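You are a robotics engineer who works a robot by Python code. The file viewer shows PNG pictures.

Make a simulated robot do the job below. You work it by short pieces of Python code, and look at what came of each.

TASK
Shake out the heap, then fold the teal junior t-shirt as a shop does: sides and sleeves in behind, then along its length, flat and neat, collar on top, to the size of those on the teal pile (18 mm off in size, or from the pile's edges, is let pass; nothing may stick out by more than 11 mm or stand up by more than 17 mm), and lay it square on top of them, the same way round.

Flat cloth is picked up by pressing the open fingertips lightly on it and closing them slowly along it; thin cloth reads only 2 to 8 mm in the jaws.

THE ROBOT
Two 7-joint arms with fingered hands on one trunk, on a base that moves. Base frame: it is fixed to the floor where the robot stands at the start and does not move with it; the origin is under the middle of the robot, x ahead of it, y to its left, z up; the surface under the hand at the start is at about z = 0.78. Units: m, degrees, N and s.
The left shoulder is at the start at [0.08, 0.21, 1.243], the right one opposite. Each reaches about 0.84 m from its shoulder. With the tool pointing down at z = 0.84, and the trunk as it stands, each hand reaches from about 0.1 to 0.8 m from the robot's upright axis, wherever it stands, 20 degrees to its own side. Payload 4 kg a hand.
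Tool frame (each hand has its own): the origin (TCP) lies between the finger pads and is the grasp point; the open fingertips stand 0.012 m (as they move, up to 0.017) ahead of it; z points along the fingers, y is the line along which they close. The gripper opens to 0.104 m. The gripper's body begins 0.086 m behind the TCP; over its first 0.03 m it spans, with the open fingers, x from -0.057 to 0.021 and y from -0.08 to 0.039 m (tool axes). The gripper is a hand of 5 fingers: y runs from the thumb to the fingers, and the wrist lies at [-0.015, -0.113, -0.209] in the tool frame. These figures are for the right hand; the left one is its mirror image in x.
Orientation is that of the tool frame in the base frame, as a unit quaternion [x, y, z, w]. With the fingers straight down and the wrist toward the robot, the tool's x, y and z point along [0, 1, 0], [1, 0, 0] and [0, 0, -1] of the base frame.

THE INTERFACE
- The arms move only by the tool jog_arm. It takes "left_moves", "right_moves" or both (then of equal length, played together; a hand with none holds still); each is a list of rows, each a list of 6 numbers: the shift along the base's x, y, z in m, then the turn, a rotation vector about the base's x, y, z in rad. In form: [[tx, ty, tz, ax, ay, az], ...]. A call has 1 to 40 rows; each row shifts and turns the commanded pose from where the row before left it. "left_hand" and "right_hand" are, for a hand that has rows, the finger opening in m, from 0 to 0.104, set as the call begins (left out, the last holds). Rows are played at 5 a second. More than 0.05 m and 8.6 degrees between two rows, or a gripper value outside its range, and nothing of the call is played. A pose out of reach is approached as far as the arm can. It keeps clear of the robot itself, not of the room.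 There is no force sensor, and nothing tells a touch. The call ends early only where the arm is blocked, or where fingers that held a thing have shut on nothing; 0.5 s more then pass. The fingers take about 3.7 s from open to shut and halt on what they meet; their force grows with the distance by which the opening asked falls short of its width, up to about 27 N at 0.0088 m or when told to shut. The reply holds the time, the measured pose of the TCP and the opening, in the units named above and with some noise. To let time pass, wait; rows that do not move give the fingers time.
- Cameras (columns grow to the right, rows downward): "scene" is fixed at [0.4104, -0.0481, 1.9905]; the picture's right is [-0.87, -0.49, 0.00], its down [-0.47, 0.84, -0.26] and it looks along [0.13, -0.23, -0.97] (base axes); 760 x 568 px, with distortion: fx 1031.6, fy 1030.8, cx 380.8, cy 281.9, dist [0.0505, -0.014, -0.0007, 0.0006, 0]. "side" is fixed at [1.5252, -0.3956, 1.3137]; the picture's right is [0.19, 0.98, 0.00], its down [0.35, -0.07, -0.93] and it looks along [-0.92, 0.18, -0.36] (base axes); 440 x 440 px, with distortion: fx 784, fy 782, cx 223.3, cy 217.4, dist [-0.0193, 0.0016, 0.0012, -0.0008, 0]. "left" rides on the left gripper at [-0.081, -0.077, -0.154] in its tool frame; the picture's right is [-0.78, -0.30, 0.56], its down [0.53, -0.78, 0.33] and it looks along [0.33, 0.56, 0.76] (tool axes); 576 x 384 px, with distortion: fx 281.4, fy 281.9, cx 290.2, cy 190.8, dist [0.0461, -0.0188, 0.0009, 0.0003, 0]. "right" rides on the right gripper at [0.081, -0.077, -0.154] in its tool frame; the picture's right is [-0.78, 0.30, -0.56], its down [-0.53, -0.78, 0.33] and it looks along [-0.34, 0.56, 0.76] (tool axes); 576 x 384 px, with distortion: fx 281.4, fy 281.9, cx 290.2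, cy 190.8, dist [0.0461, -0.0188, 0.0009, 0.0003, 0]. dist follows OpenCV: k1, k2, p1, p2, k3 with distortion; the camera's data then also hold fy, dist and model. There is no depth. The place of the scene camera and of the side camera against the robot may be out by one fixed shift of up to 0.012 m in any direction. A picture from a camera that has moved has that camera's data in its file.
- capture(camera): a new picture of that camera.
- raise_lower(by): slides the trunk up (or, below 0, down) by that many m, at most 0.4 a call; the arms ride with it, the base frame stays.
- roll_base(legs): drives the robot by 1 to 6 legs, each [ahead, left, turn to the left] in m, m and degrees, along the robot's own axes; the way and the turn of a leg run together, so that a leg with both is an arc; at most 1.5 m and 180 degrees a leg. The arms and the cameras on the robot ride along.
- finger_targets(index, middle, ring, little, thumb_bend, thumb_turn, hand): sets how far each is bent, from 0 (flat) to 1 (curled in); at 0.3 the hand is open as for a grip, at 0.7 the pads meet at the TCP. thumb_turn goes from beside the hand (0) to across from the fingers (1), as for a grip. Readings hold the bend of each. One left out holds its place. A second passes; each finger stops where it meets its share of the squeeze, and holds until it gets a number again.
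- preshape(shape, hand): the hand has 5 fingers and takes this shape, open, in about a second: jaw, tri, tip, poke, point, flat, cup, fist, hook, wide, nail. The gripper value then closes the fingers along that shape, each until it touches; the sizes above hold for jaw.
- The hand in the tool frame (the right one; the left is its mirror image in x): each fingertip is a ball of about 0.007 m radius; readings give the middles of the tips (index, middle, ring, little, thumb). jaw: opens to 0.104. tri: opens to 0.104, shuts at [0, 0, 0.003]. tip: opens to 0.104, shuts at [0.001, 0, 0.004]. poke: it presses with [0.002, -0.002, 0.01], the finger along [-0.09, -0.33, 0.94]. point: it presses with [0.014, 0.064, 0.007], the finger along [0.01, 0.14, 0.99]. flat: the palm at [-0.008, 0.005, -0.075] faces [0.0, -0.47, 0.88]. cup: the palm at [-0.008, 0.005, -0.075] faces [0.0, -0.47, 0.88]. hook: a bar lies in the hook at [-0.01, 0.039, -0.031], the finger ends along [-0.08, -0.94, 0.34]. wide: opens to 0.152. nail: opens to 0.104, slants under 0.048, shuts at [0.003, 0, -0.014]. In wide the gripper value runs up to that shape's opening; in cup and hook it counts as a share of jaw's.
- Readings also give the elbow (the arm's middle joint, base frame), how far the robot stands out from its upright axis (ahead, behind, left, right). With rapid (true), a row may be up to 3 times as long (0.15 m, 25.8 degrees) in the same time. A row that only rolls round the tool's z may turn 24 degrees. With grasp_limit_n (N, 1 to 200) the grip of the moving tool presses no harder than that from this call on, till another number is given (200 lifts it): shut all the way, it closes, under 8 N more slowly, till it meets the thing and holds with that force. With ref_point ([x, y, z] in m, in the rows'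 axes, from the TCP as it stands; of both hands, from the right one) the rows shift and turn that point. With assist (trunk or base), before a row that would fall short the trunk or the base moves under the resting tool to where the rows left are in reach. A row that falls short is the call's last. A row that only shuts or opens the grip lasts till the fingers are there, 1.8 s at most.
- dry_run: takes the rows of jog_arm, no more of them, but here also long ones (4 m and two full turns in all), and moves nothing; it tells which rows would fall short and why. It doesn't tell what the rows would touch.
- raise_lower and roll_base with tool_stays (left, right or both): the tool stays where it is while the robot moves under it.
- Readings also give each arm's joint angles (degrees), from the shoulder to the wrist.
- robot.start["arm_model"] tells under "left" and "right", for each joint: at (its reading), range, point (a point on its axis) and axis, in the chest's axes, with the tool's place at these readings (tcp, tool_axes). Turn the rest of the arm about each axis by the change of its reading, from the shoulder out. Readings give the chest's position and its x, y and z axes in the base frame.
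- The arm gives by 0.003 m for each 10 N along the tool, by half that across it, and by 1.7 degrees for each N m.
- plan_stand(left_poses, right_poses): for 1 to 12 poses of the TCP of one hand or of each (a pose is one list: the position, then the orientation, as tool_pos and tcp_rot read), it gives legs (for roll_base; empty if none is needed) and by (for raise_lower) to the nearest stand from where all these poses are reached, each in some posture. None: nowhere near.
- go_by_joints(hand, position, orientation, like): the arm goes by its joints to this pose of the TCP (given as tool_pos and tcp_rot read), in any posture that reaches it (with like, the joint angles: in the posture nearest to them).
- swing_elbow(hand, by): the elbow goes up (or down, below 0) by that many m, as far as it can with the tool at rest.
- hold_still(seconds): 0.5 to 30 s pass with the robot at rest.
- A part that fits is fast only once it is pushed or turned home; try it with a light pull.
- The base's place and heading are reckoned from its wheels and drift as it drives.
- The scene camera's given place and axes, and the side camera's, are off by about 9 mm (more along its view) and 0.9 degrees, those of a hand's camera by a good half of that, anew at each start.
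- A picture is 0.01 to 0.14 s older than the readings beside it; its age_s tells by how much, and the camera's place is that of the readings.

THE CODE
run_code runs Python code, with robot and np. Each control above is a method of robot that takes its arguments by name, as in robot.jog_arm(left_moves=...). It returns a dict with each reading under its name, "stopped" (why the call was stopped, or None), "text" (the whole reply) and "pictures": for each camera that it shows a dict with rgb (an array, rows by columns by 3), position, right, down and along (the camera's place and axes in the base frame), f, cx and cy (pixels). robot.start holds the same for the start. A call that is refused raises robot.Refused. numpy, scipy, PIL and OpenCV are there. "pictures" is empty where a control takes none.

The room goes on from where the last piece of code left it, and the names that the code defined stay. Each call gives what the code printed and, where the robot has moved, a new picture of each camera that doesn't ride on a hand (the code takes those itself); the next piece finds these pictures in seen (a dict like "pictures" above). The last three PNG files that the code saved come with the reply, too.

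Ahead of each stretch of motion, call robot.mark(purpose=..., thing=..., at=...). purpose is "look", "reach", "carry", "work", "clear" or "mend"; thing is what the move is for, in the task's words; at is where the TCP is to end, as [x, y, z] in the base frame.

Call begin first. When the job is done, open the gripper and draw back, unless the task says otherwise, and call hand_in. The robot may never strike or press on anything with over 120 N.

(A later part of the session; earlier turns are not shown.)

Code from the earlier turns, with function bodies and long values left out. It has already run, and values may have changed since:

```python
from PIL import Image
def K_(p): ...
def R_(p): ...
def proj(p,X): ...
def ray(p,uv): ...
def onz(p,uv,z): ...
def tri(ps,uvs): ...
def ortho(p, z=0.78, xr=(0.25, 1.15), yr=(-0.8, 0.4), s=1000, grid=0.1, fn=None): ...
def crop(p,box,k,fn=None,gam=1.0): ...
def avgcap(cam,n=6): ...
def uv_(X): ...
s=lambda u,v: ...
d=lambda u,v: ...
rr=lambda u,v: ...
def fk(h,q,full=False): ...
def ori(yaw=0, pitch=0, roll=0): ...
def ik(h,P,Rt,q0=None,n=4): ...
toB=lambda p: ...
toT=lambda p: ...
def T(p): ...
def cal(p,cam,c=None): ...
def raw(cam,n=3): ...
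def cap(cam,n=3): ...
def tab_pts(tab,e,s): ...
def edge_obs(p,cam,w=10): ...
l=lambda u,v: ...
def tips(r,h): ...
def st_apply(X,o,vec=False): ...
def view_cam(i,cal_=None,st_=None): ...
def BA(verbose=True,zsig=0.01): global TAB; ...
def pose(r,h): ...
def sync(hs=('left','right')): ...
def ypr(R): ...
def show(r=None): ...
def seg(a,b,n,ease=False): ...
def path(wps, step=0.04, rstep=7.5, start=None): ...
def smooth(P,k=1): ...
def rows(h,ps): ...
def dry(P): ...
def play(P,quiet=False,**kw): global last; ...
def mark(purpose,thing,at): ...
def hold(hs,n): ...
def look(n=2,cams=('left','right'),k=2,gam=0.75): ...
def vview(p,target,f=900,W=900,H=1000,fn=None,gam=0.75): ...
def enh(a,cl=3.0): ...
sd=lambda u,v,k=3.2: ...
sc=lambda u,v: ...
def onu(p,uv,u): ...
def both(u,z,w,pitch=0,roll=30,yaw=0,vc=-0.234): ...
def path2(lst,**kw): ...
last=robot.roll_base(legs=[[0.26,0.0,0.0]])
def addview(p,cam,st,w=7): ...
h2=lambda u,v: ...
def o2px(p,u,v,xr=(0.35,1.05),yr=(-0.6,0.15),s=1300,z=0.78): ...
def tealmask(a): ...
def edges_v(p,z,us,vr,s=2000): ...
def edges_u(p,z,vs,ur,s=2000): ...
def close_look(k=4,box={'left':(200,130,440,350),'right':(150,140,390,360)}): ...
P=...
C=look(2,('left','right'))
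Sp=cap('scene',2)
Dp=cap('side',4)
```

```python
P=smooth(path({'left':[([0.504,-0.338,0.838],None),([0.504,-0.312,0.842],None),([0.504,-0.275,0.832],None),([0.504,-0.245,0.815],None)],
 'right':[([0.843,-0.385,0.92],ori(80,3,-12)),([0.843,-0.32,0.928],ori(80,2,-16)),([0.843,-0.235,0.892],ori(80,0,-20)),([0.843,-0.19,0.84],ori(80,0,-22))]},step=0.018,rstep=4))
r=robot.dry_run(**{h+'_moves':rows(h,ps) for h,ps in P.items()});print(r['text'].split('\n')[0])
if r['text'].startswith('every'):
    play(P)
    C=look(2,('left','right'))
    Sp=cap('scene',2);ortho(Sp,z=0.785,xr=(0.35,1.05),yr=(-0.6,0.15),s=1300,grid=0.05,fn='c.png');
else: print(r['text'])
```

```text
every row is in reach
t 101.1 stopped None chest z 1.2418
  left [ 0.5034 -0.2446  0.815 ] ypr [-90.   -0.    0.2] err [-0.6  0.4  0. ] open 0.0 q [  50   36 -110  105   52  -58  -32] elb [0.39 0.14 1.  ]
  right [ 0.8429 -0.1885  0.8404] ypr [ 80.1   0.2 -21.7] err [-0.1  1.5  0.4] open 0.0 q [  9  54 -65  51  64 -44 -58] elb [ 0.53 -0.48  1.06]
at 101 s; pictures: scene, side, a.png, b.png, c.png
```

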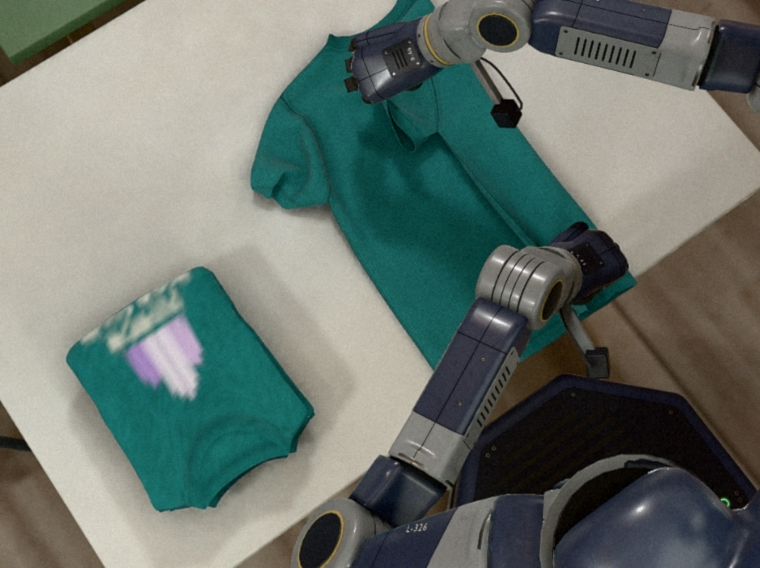

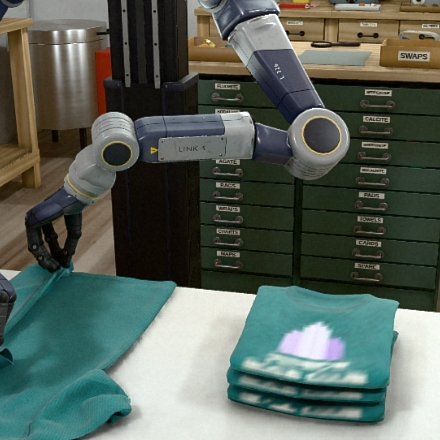

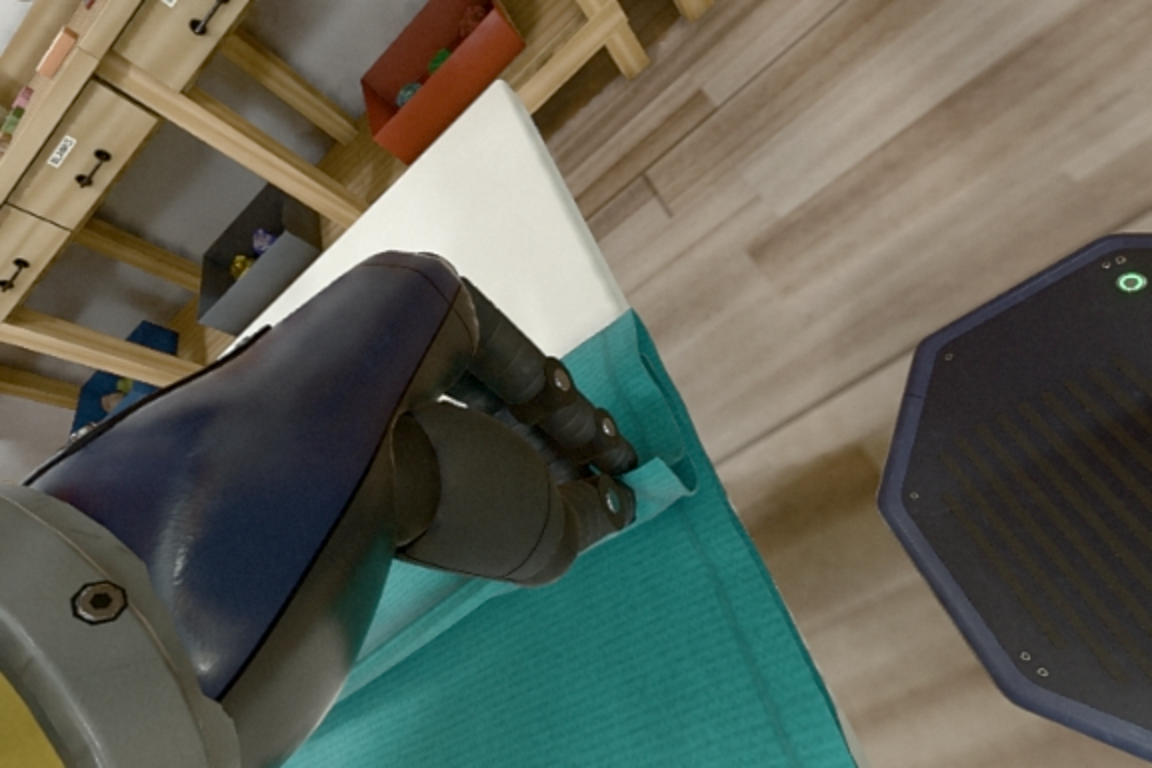

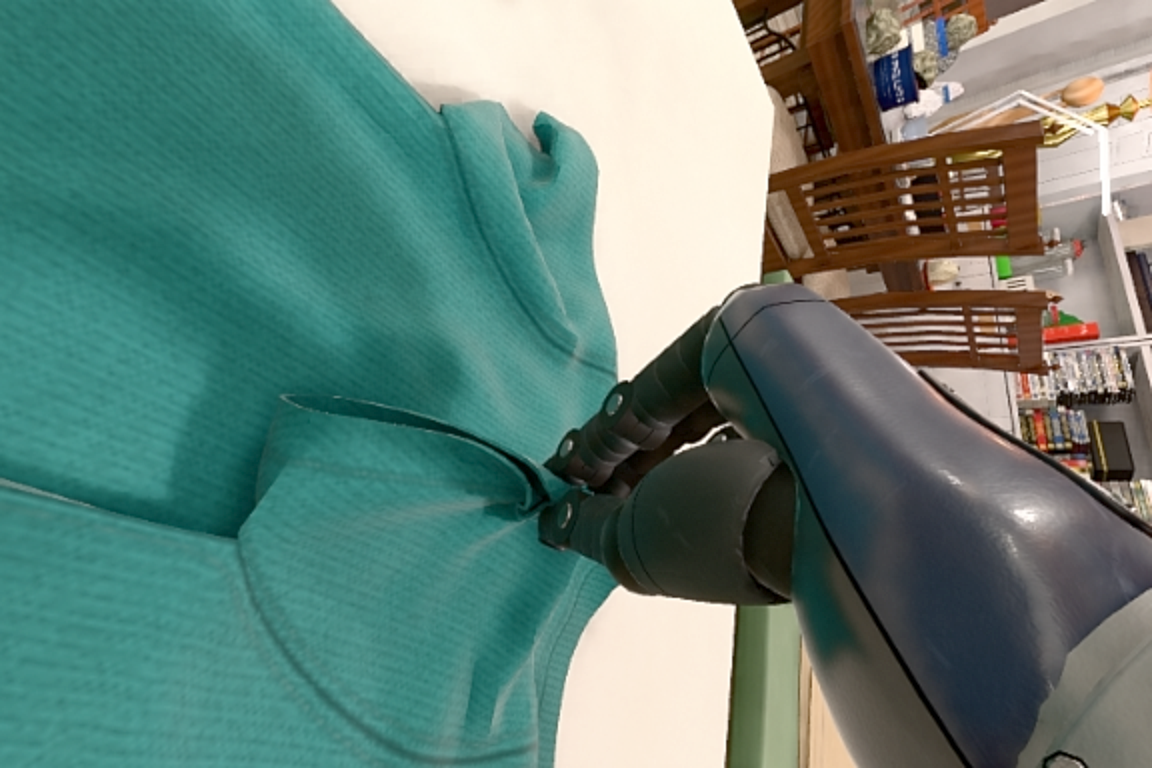

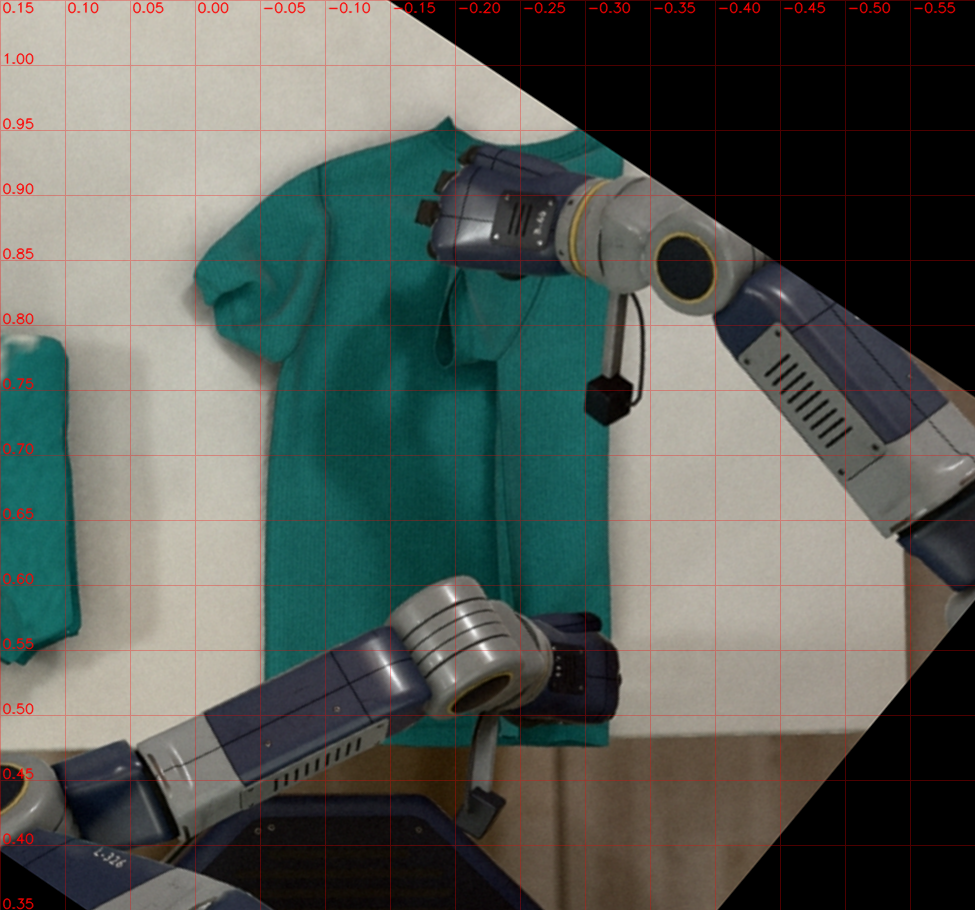

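```python
P=path({'left':[([0.504,-0.251,0.806],None)],'right':[([0.843,-0.194,0.809],ori(80,0,-20))]},step=0.007,rstep=4)
play(P,quiet=True)
Sp=cap('scene',2);ortho(Sp,z=0.785,xr=(0.35,1.05),yr=(-0.6,0.15),s=1300,grid=0.05,fn='b.png');
mark('clear','right side of the teal t-shirt',[0.843,-0.194,0.86])
H=hold(['left','right'],3)
P=path({'left':[([0.504,-0.249,0.82],None),([0.52,-0.22,0.87],ori(-82))],'right':[([0.843,-0.192,0.823],None),([0.82,-0.21,0.875],ori(78,0,-15))]},step=[0.007,0.02],rstep=4)
play({h:H[h]+P[h] for h in P},left_hand=0.025,right_hand=0.025)
C=close_look()
Sp=cap('scene',2);ortho(Sp,z=0.785,xr=(0.35,1.05),yr=(-0.6,0.15),s=1300,grid=0.05,fn='c.png');
```

```text
t 106.6 stopped None chest z 1.2424
  left [ 0.5189 -0.2209  0.87  ] ypr [-82.1  -0.1  -0.2] err [-1.1 -0.9  0. ] open 0.0262 q [  54   39 -104  114   52  -65  -22] elb [0.39 0.16 1.01]
  right [ 0.8198 -0.2085  0.876 ] ypr [ 78.1  -0.4 -14.9] err [-0.2  1.5  1. ] open 0.0269 q [ 14  56 -65  59  65 -54 -50] elb [ 0.53 -0.51  1.07]
at 107 s; pictures: scene, side, b.png, a.png, c.png
```

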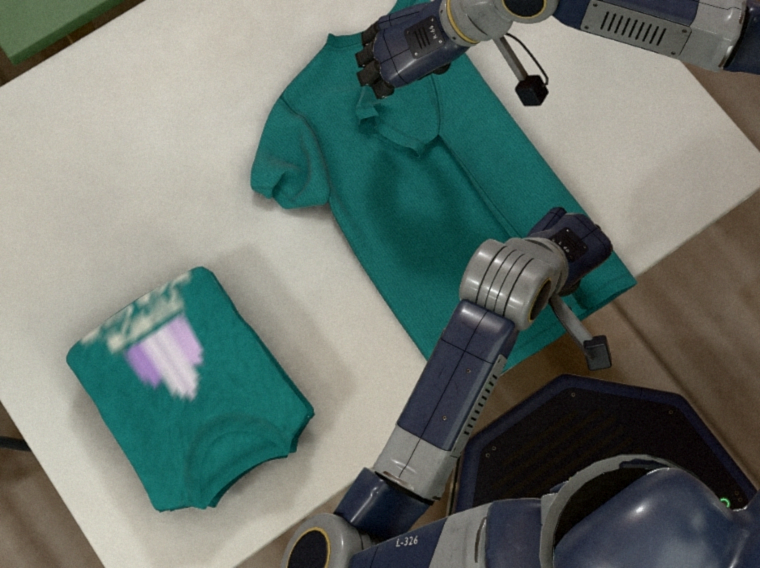

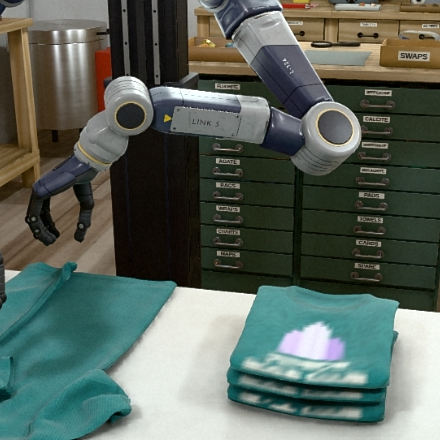

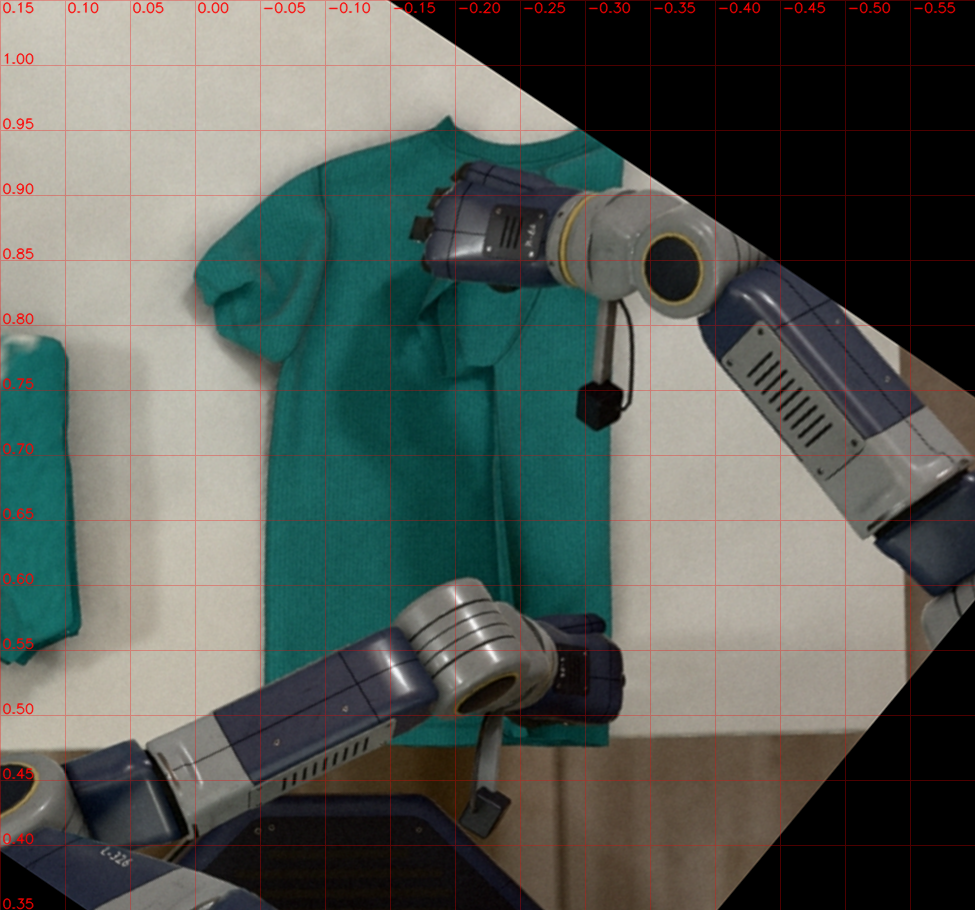

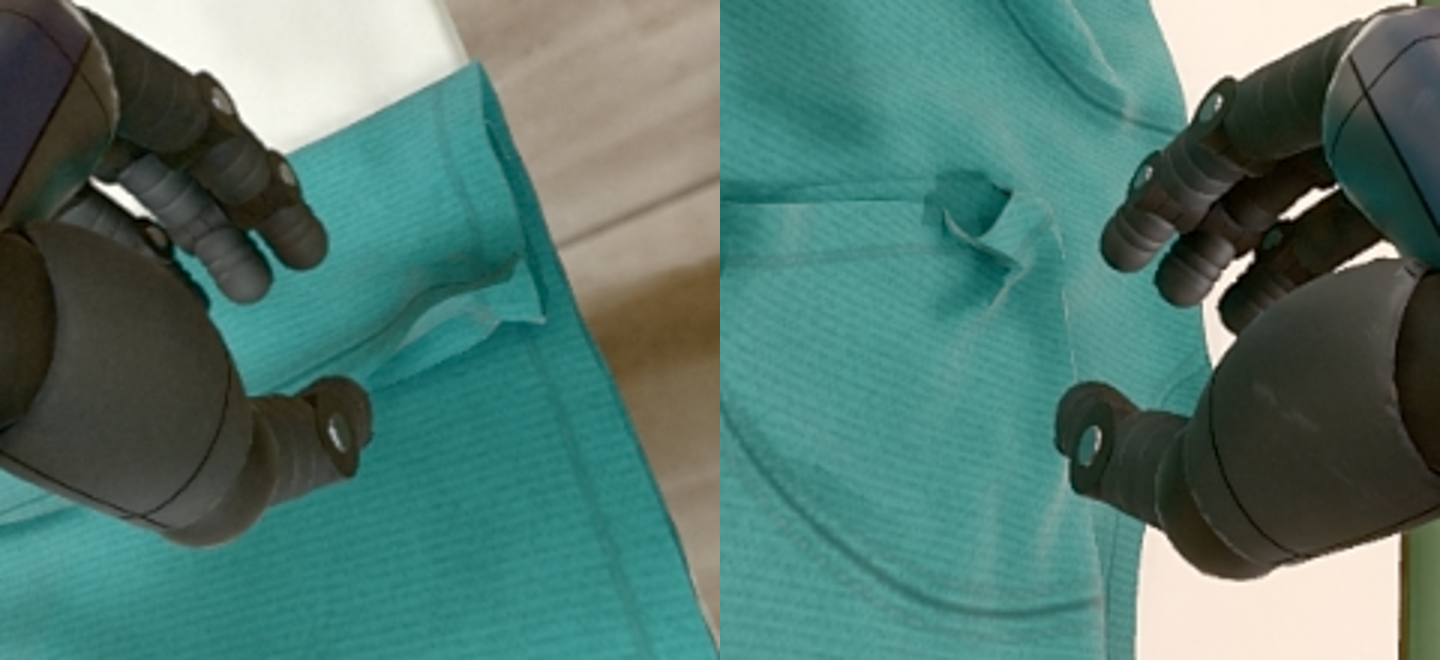

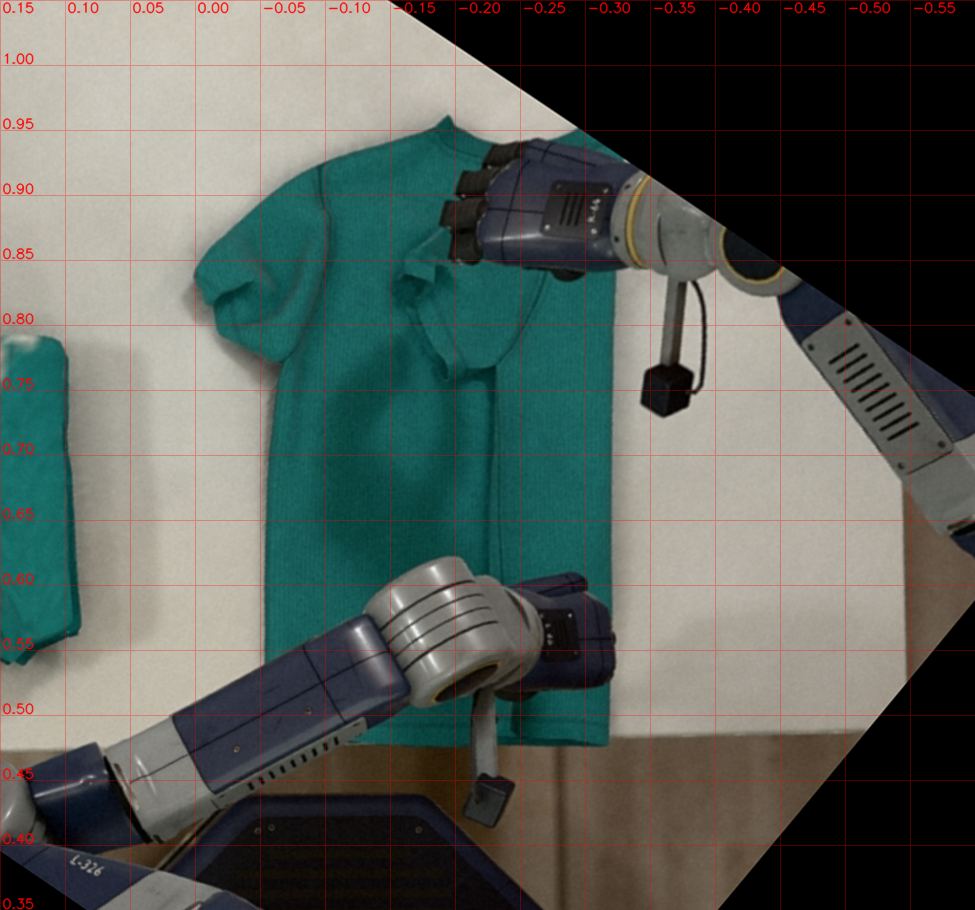

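```python
mark('reach','left cuff and left hem corner of the teal t-shirt',[0.825,-0.012,0.79])
P=smooth(path({'left':[([0.60,-0.05,0.90],ori(-68)),([0.76,0.0,0.89],ori(-58)),([0.822,-0.012,0.858],ori(-55))],
 'right':[([0.72,-0.28,0.89],ori(76,0,-6)),([0.57,-0.20,0.87],ori(84)),([0.503,-0.068,0.84],ori(90))]},step=0.035,rstep=6))
def safe(P,**kw):
    r=robot.dry_run(**{h+'_moves':rows(h,ps[:40]) for h,ps in P.items()})
    if not r['text'].startswith('every'): print(r['text']);raise RuntimeError('dry run')
    return play(P,**kw)
safe(P,left_hand=0.038,right_hand=0.03)
C=look(2,('left','right'))
Sp=cap('scene',2);ortho(Sp,z=0.785,xr=(0.35,1.05),yr=(-0.6,0.15),s=1300,grid=0.05,fn='c.png');
```

```text
t 111.0 stopped None chest z 1.2423
  left [ 0.8213 -0.0126  0.8573] ypr [-54.9   0.1  -0.1] err [-0.7 -0.6 -0.7] open 0.0379 q [ 39  60 -75  54  86 -58 -52] elb [0.48 0.17 1.09]
  right [ 0.5031 -0.0665  0.8405] ypr [89.9 -0.2  0.1] err [0.1 1.5 0.5] open 0.0303 q [  7  34 -79  93  43 -63 -15] elb [ 0.46 -0.47  0.99]
at 111 s; pictures: scene, side, a.png, b.png, c.png
```

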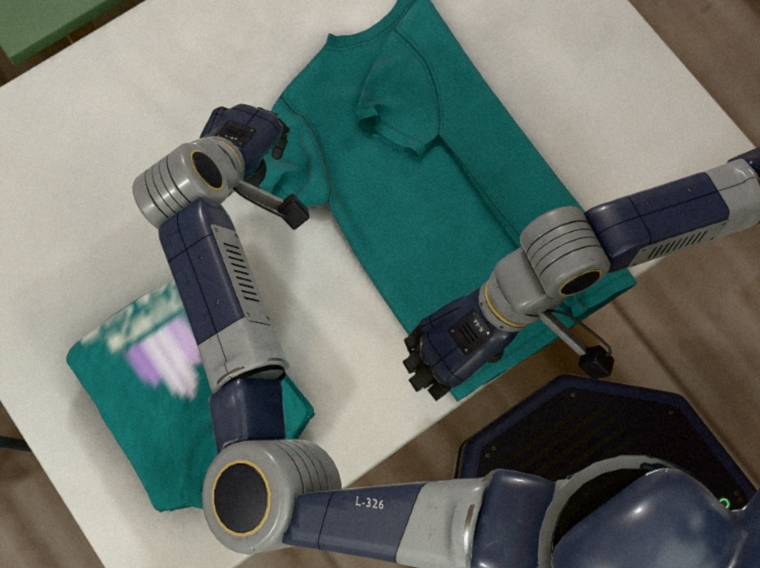

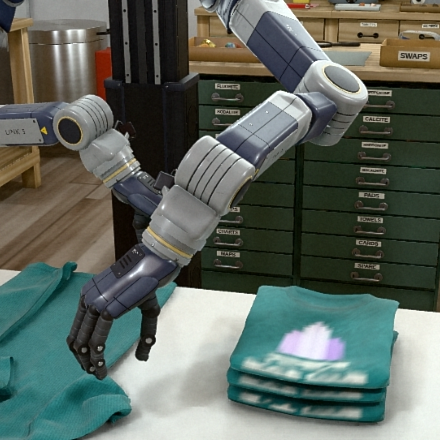

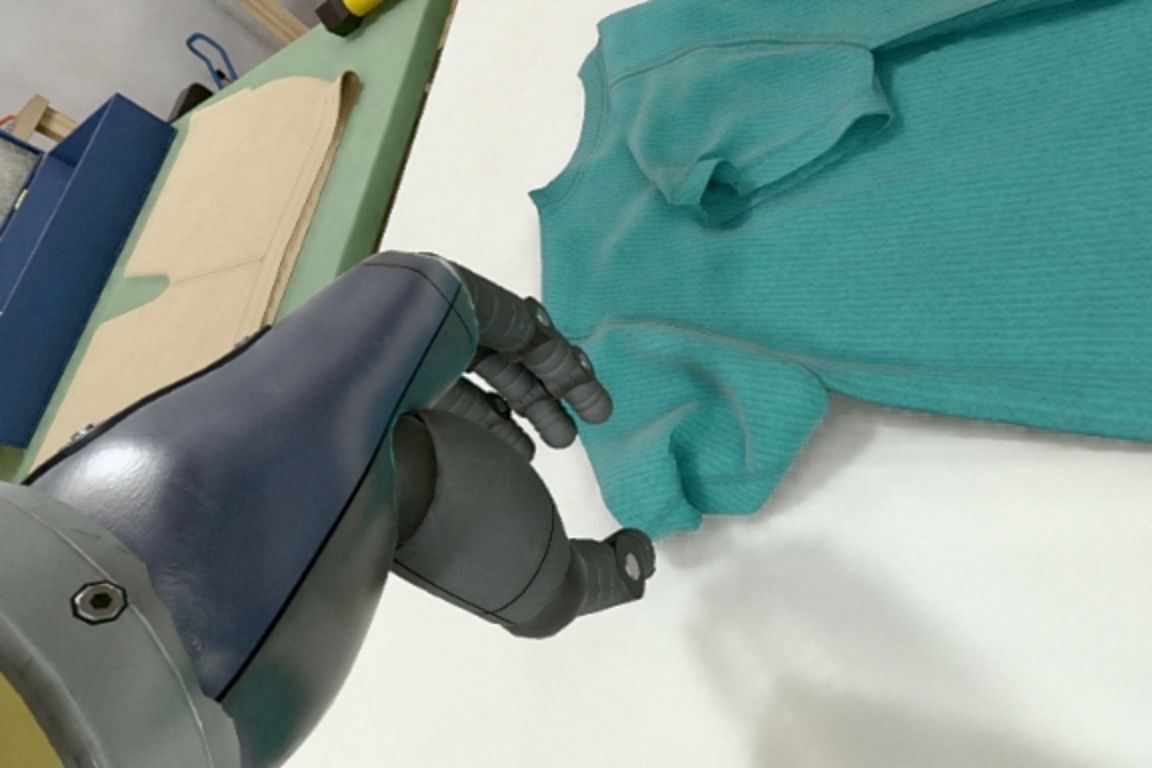

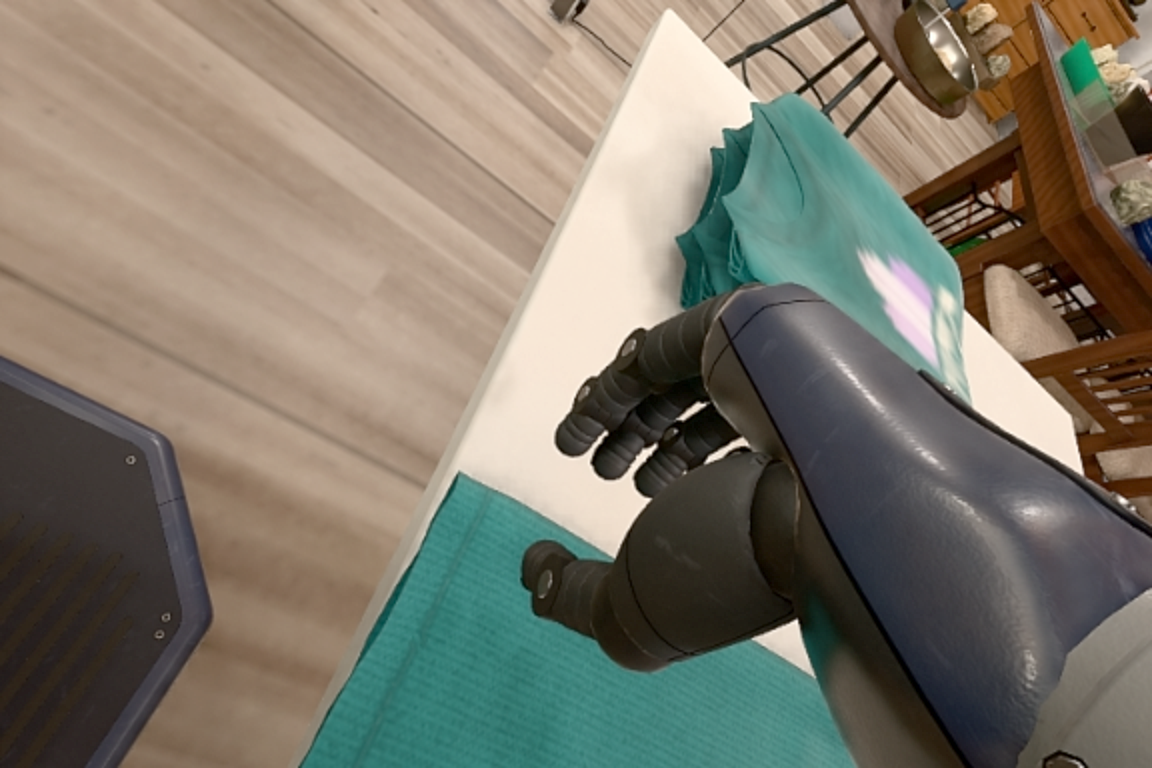

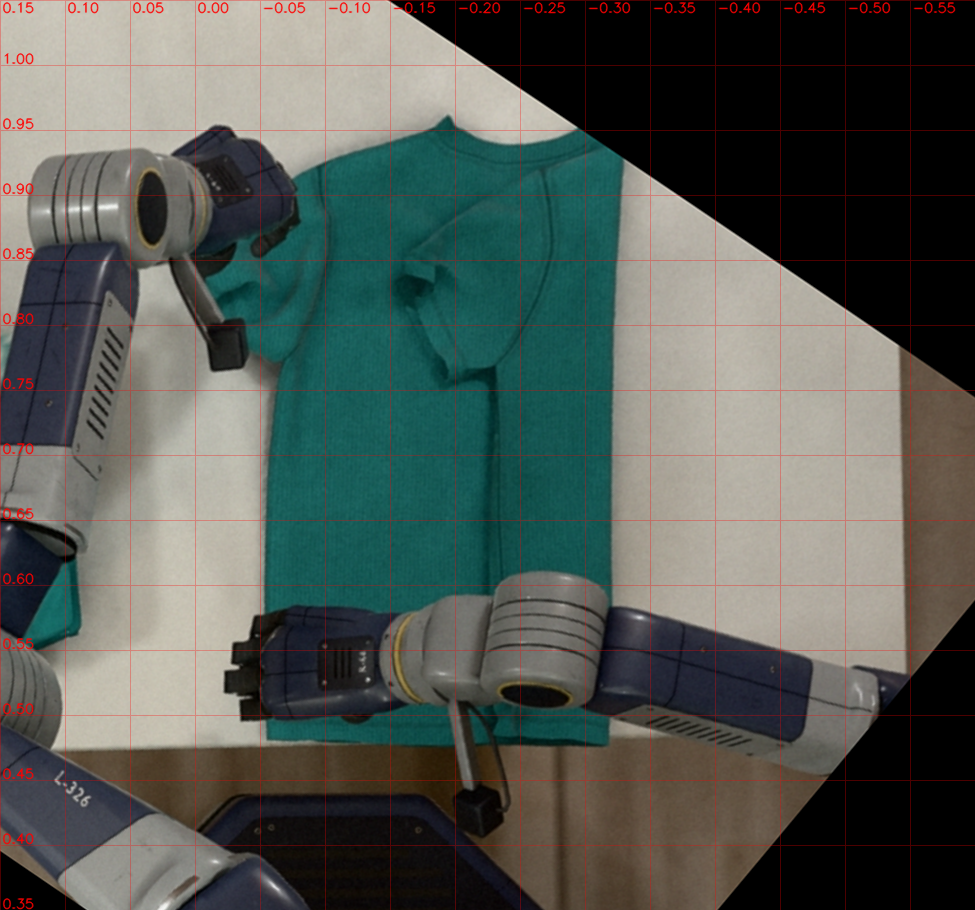

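```python
print(onz(C['right'],[h2(460,472),h2(540,515),h2(612,558)],0.783).round(4))
Dp=cap('side',3)
print(tri([C['left'],Dp],[h2(700,528),(131,408)]))
print(edges_v(Sp,0.785,[0.485,0.62,0.66,0.7,0.74],(-0.36,-0.03)))
P=path({'left':[([0.830,-0.012,0.803],ori(-55)),([0.830,-0.012,0.792],ori(-55))],'right':[([0.503,-0.0675,0.802],ori(90)),([0.503,-0.0675,0.791],ori(90))]},step=[0.015,0.004])
play(P,left_hand=0.034)
C=close_look()
crop(cap('side',2),(0,300,200,440),5,'b.png',0.7);
```

```text
[[ 0.4804 -0.0544  0.783 ]
 [ 0.5203 -0.0533  0.783 ]
 [ 0.5611 -0.0537  0.783 ]]
(array([ 0.81607975, -0.00676596,  0.7835157 ]), [0.0010026802972457872, 0.0010026802972457935])
[[ 0.485  -0.318  -0.055   0.263  -0.1865]
 [ 0.62   -0.3195 -0.054   0.2655 -0.1867]
 [ 0.66   -0.3195 -0.0545  0.265  -0.187 ]
 [ 0.7    -0.32   -0.0565  0.2635 -0.1882]
 [ 0.74   -0.3205 -0.061   0.2595 -0.1907]]
t 112.8 stopped None chest z 1.2424
  left [ 0.8297 -0.0125  0.7932] ypr [-54.9   0.3  -0.1] err [-0.3 -0.5  1.2] open 0.0348 q [ 33  56 -71  40  88 -54 -64] elb [0.49 0.14 1.07]
  right [ 0.5031 -0.0665  0.7927] ypr [89.9 -0.4  0. ] err [0.1 1.  1.7] open 0.0304 q [  8  30 -81  86  42 -56 -20] elb [ 0.44 -0.47  0.98]
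at 113 s; pictures: scene, side, a.png, b.png
```

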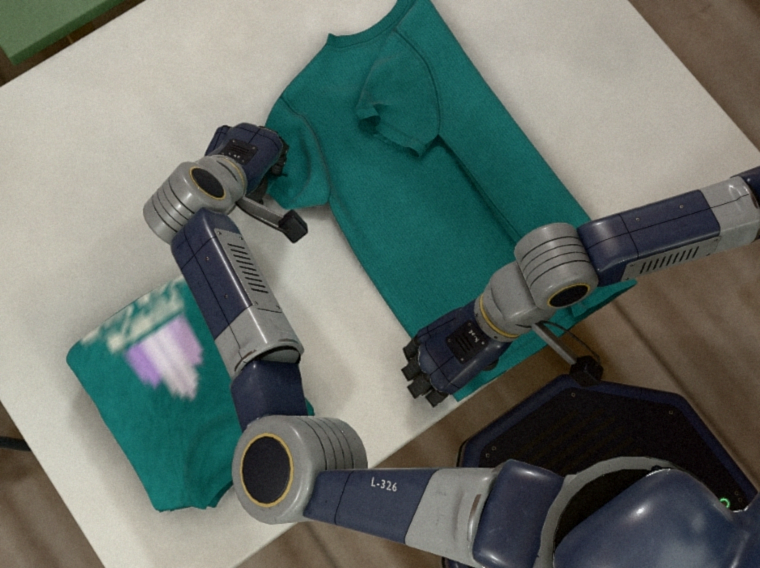

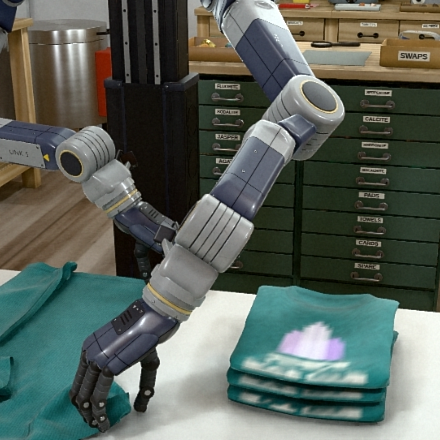

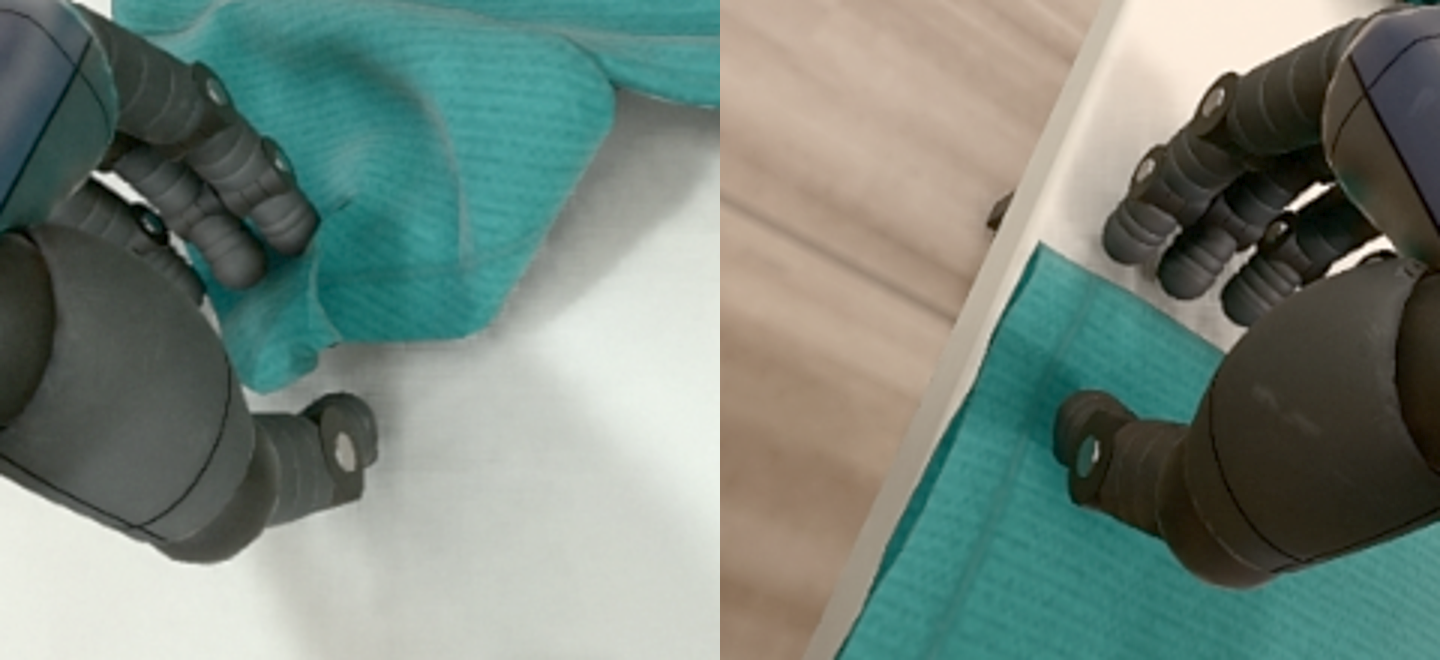

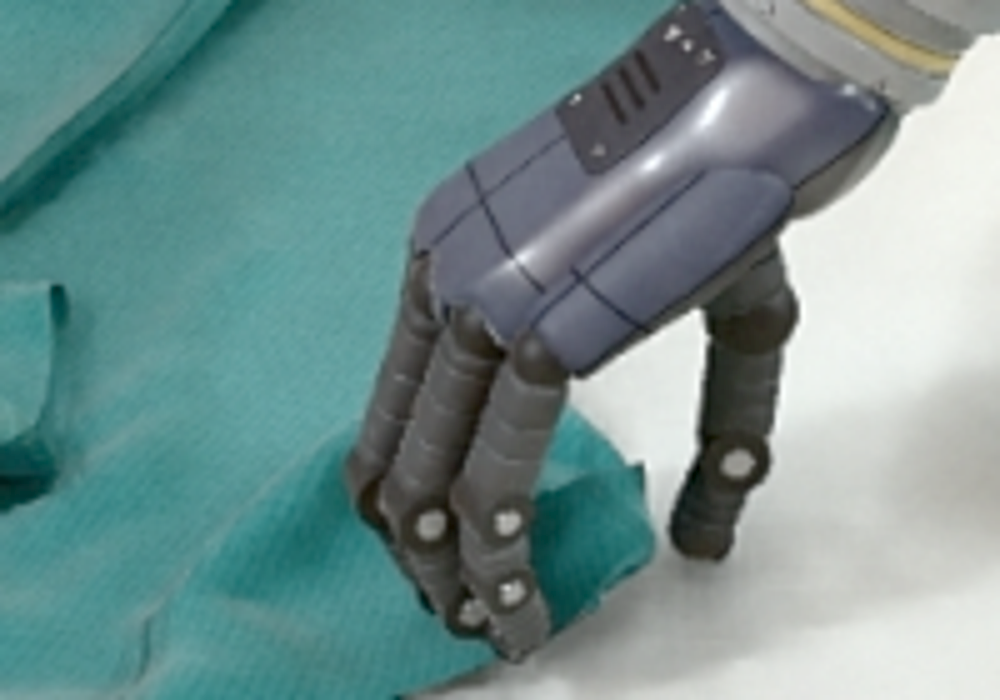

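```python
P=path({'right':[([0.503,-0.0775,0.7914],None)],'left':[([0.833,-0.016,0.792],None)]},step=0.002)
P={h:P[h]+[P[h][-1]]*3 for h in P}
play(P,left_hand=0.0,right_hand=0.0,quiet=True)
C=close_look();import shutil;shutil.copy('a.png','d.png')
mark('work','fold the left side and sleeve in',[0.845,-0.26,0.81])
P=smooth(path({'right':[([0.503,-0.081,0.806],None),([0.503,-0.096,0.824],None)],'left':[([0.842,-0.012,0.835],ori(-65,5)),([0.848,-0.035,0.885],ori(-78,5,8))]},step=0.012,rstep=4))
safe(P)
C=close_look()
Sp=cap('scene',2);ortho(Sp,z=0.785,xr=(0.35,1.05),yr=(-0.6,0.15),s=1300,grid=0.05,fn='c.png');
```

```text
t 119.3 stopped None chest z 1.2425
  left [ 0.8473 -0.0352  0.8839] ypr [-78.1   5.    7.7] err [-0.7 -0.2 -1.1] open 0.0 q [ 30  64 -66  41  96 -68 -85] elb [0.51 0.14 1.1 ]
  right [ 0.5037 -0.0953  0.8249] ypr [89.9 -0.4  0. ] err [0.7 0.7 0.9] open 0.0 q [ 17  30 -84  95  42 -62 -21] elb [ 0.43 -0.49  0.98]
at 119 s; pictures: scene, side, d.png, a.png, c.png
```

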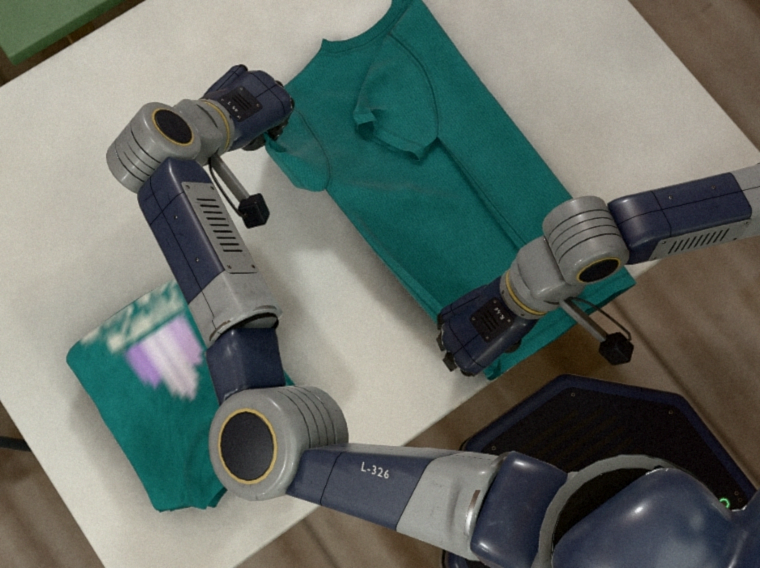

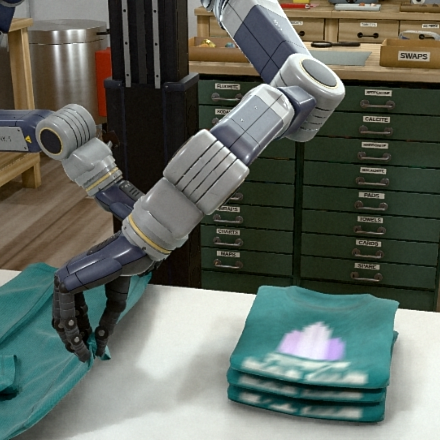

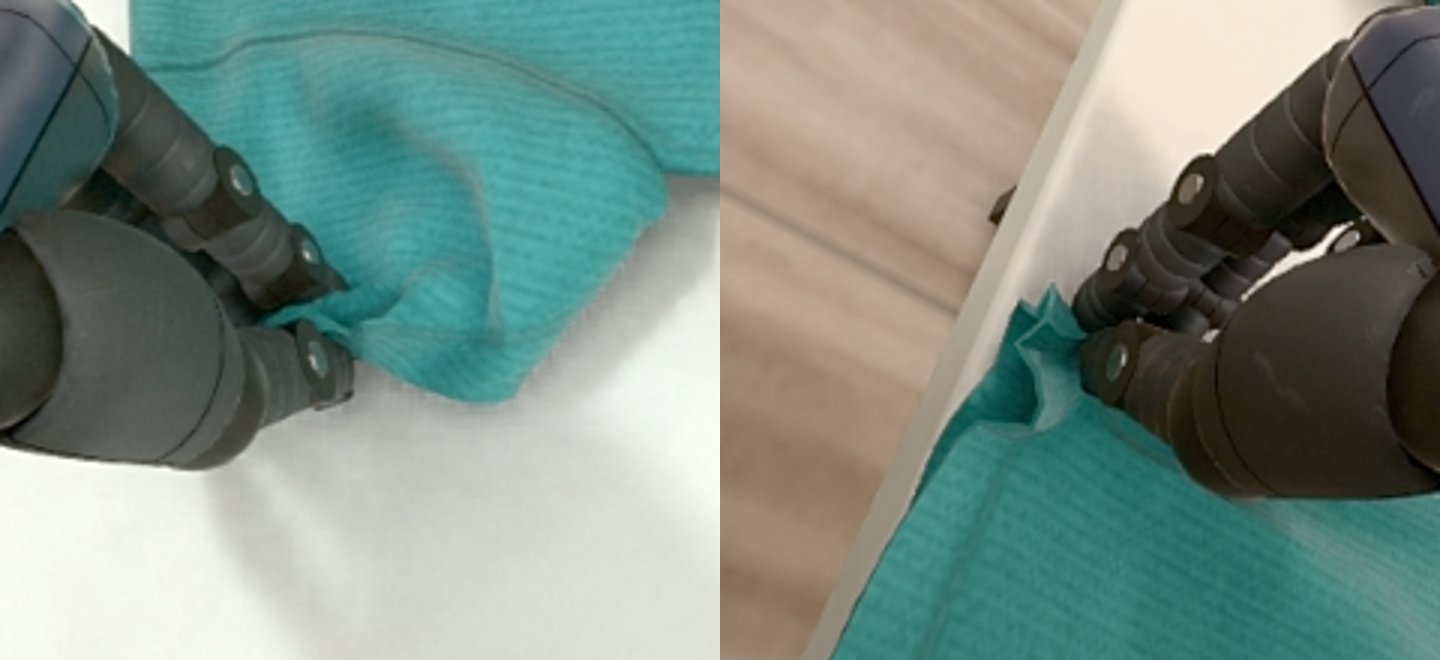

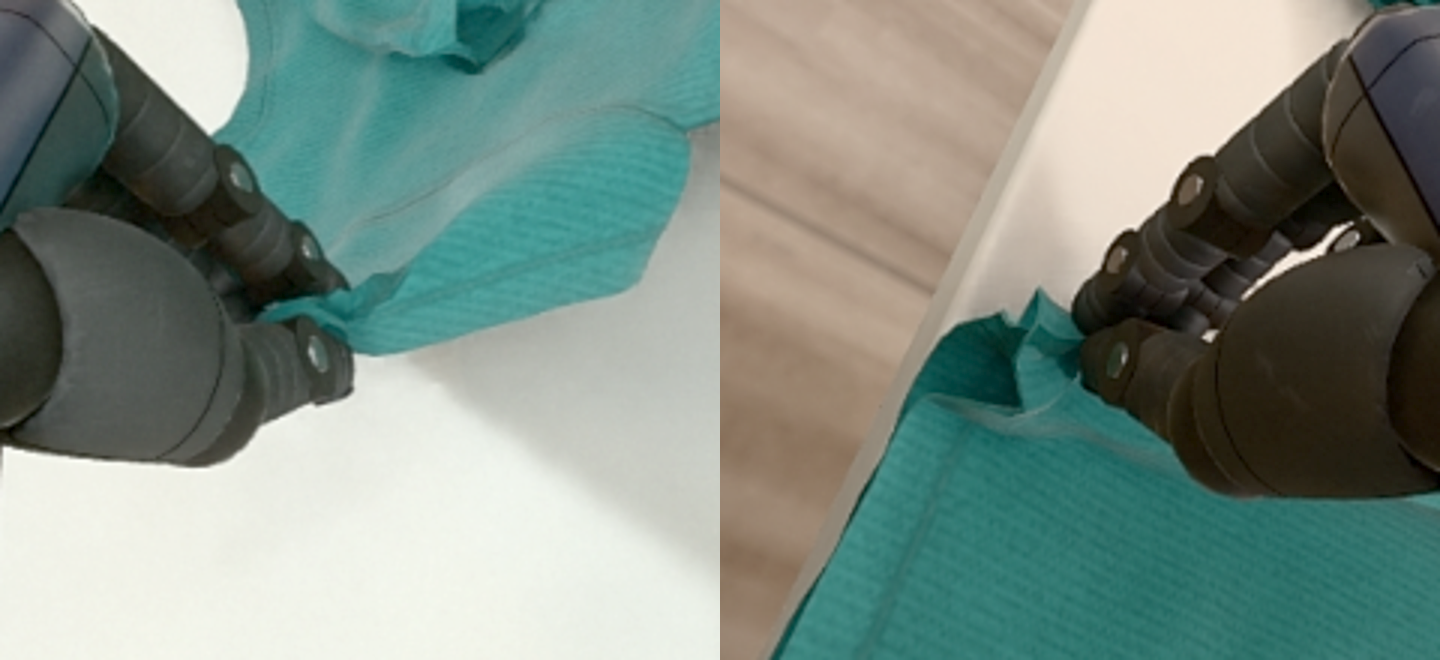

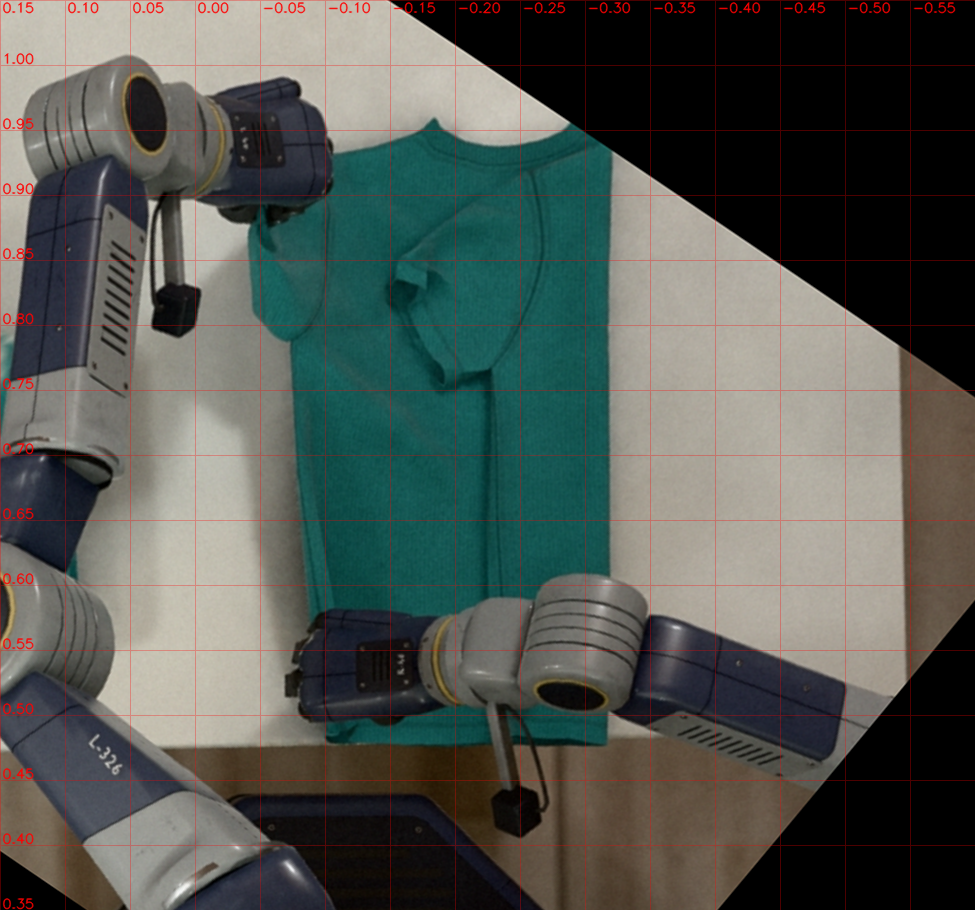

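```python
P=smooth(path({'right':[([0.503,-0.112,0.833],None),([0.503,-0.132,0.836],None),([0.503,-0.158,0.828],None),([0.503,-0.178,0.814],None)],
 'left':[([0.848,-0.08,0.90],ori(-80,3,12)),([0.848,-0.13,0.903],ori(-80,2,16)),([0.847,-0.19,0.878],ori(-80,0,20)),([0.846,-0.222,0.84],ori(-80,0,22))]},step=0.016,rstep=4))
safe(P)
C=look(2,('left','right'))
Sp=cap('scene',2);ortho(Sp,z=0.785,xr=(0.35,1.05),yr=(-0.6,0.15),s=1300,grid=0.05,fn='c.png');
```

```text
t 123.7 stopped None chest z 1.243
  left [ 0.8457 -0.2221  0.8403] ypr [-80.1   0.1  21.8] err [-0.3 -0.1  0.3] open 0.0 q [ 14  59 -77  52  76 -40 -60] elb [0.53 0.07 1.08]
  right [ 0.5034 -0.1775  0.8152] ypr [89.9 -0.2 -0. ] err [0.4 0.5 1.2] open 0.0 q [  49   28 -104  103   46  -64  -34] elb [ 0.38 -0.55  0.98]
at 124 s; pictures: scene, side, a.png, b.png, c.png
```

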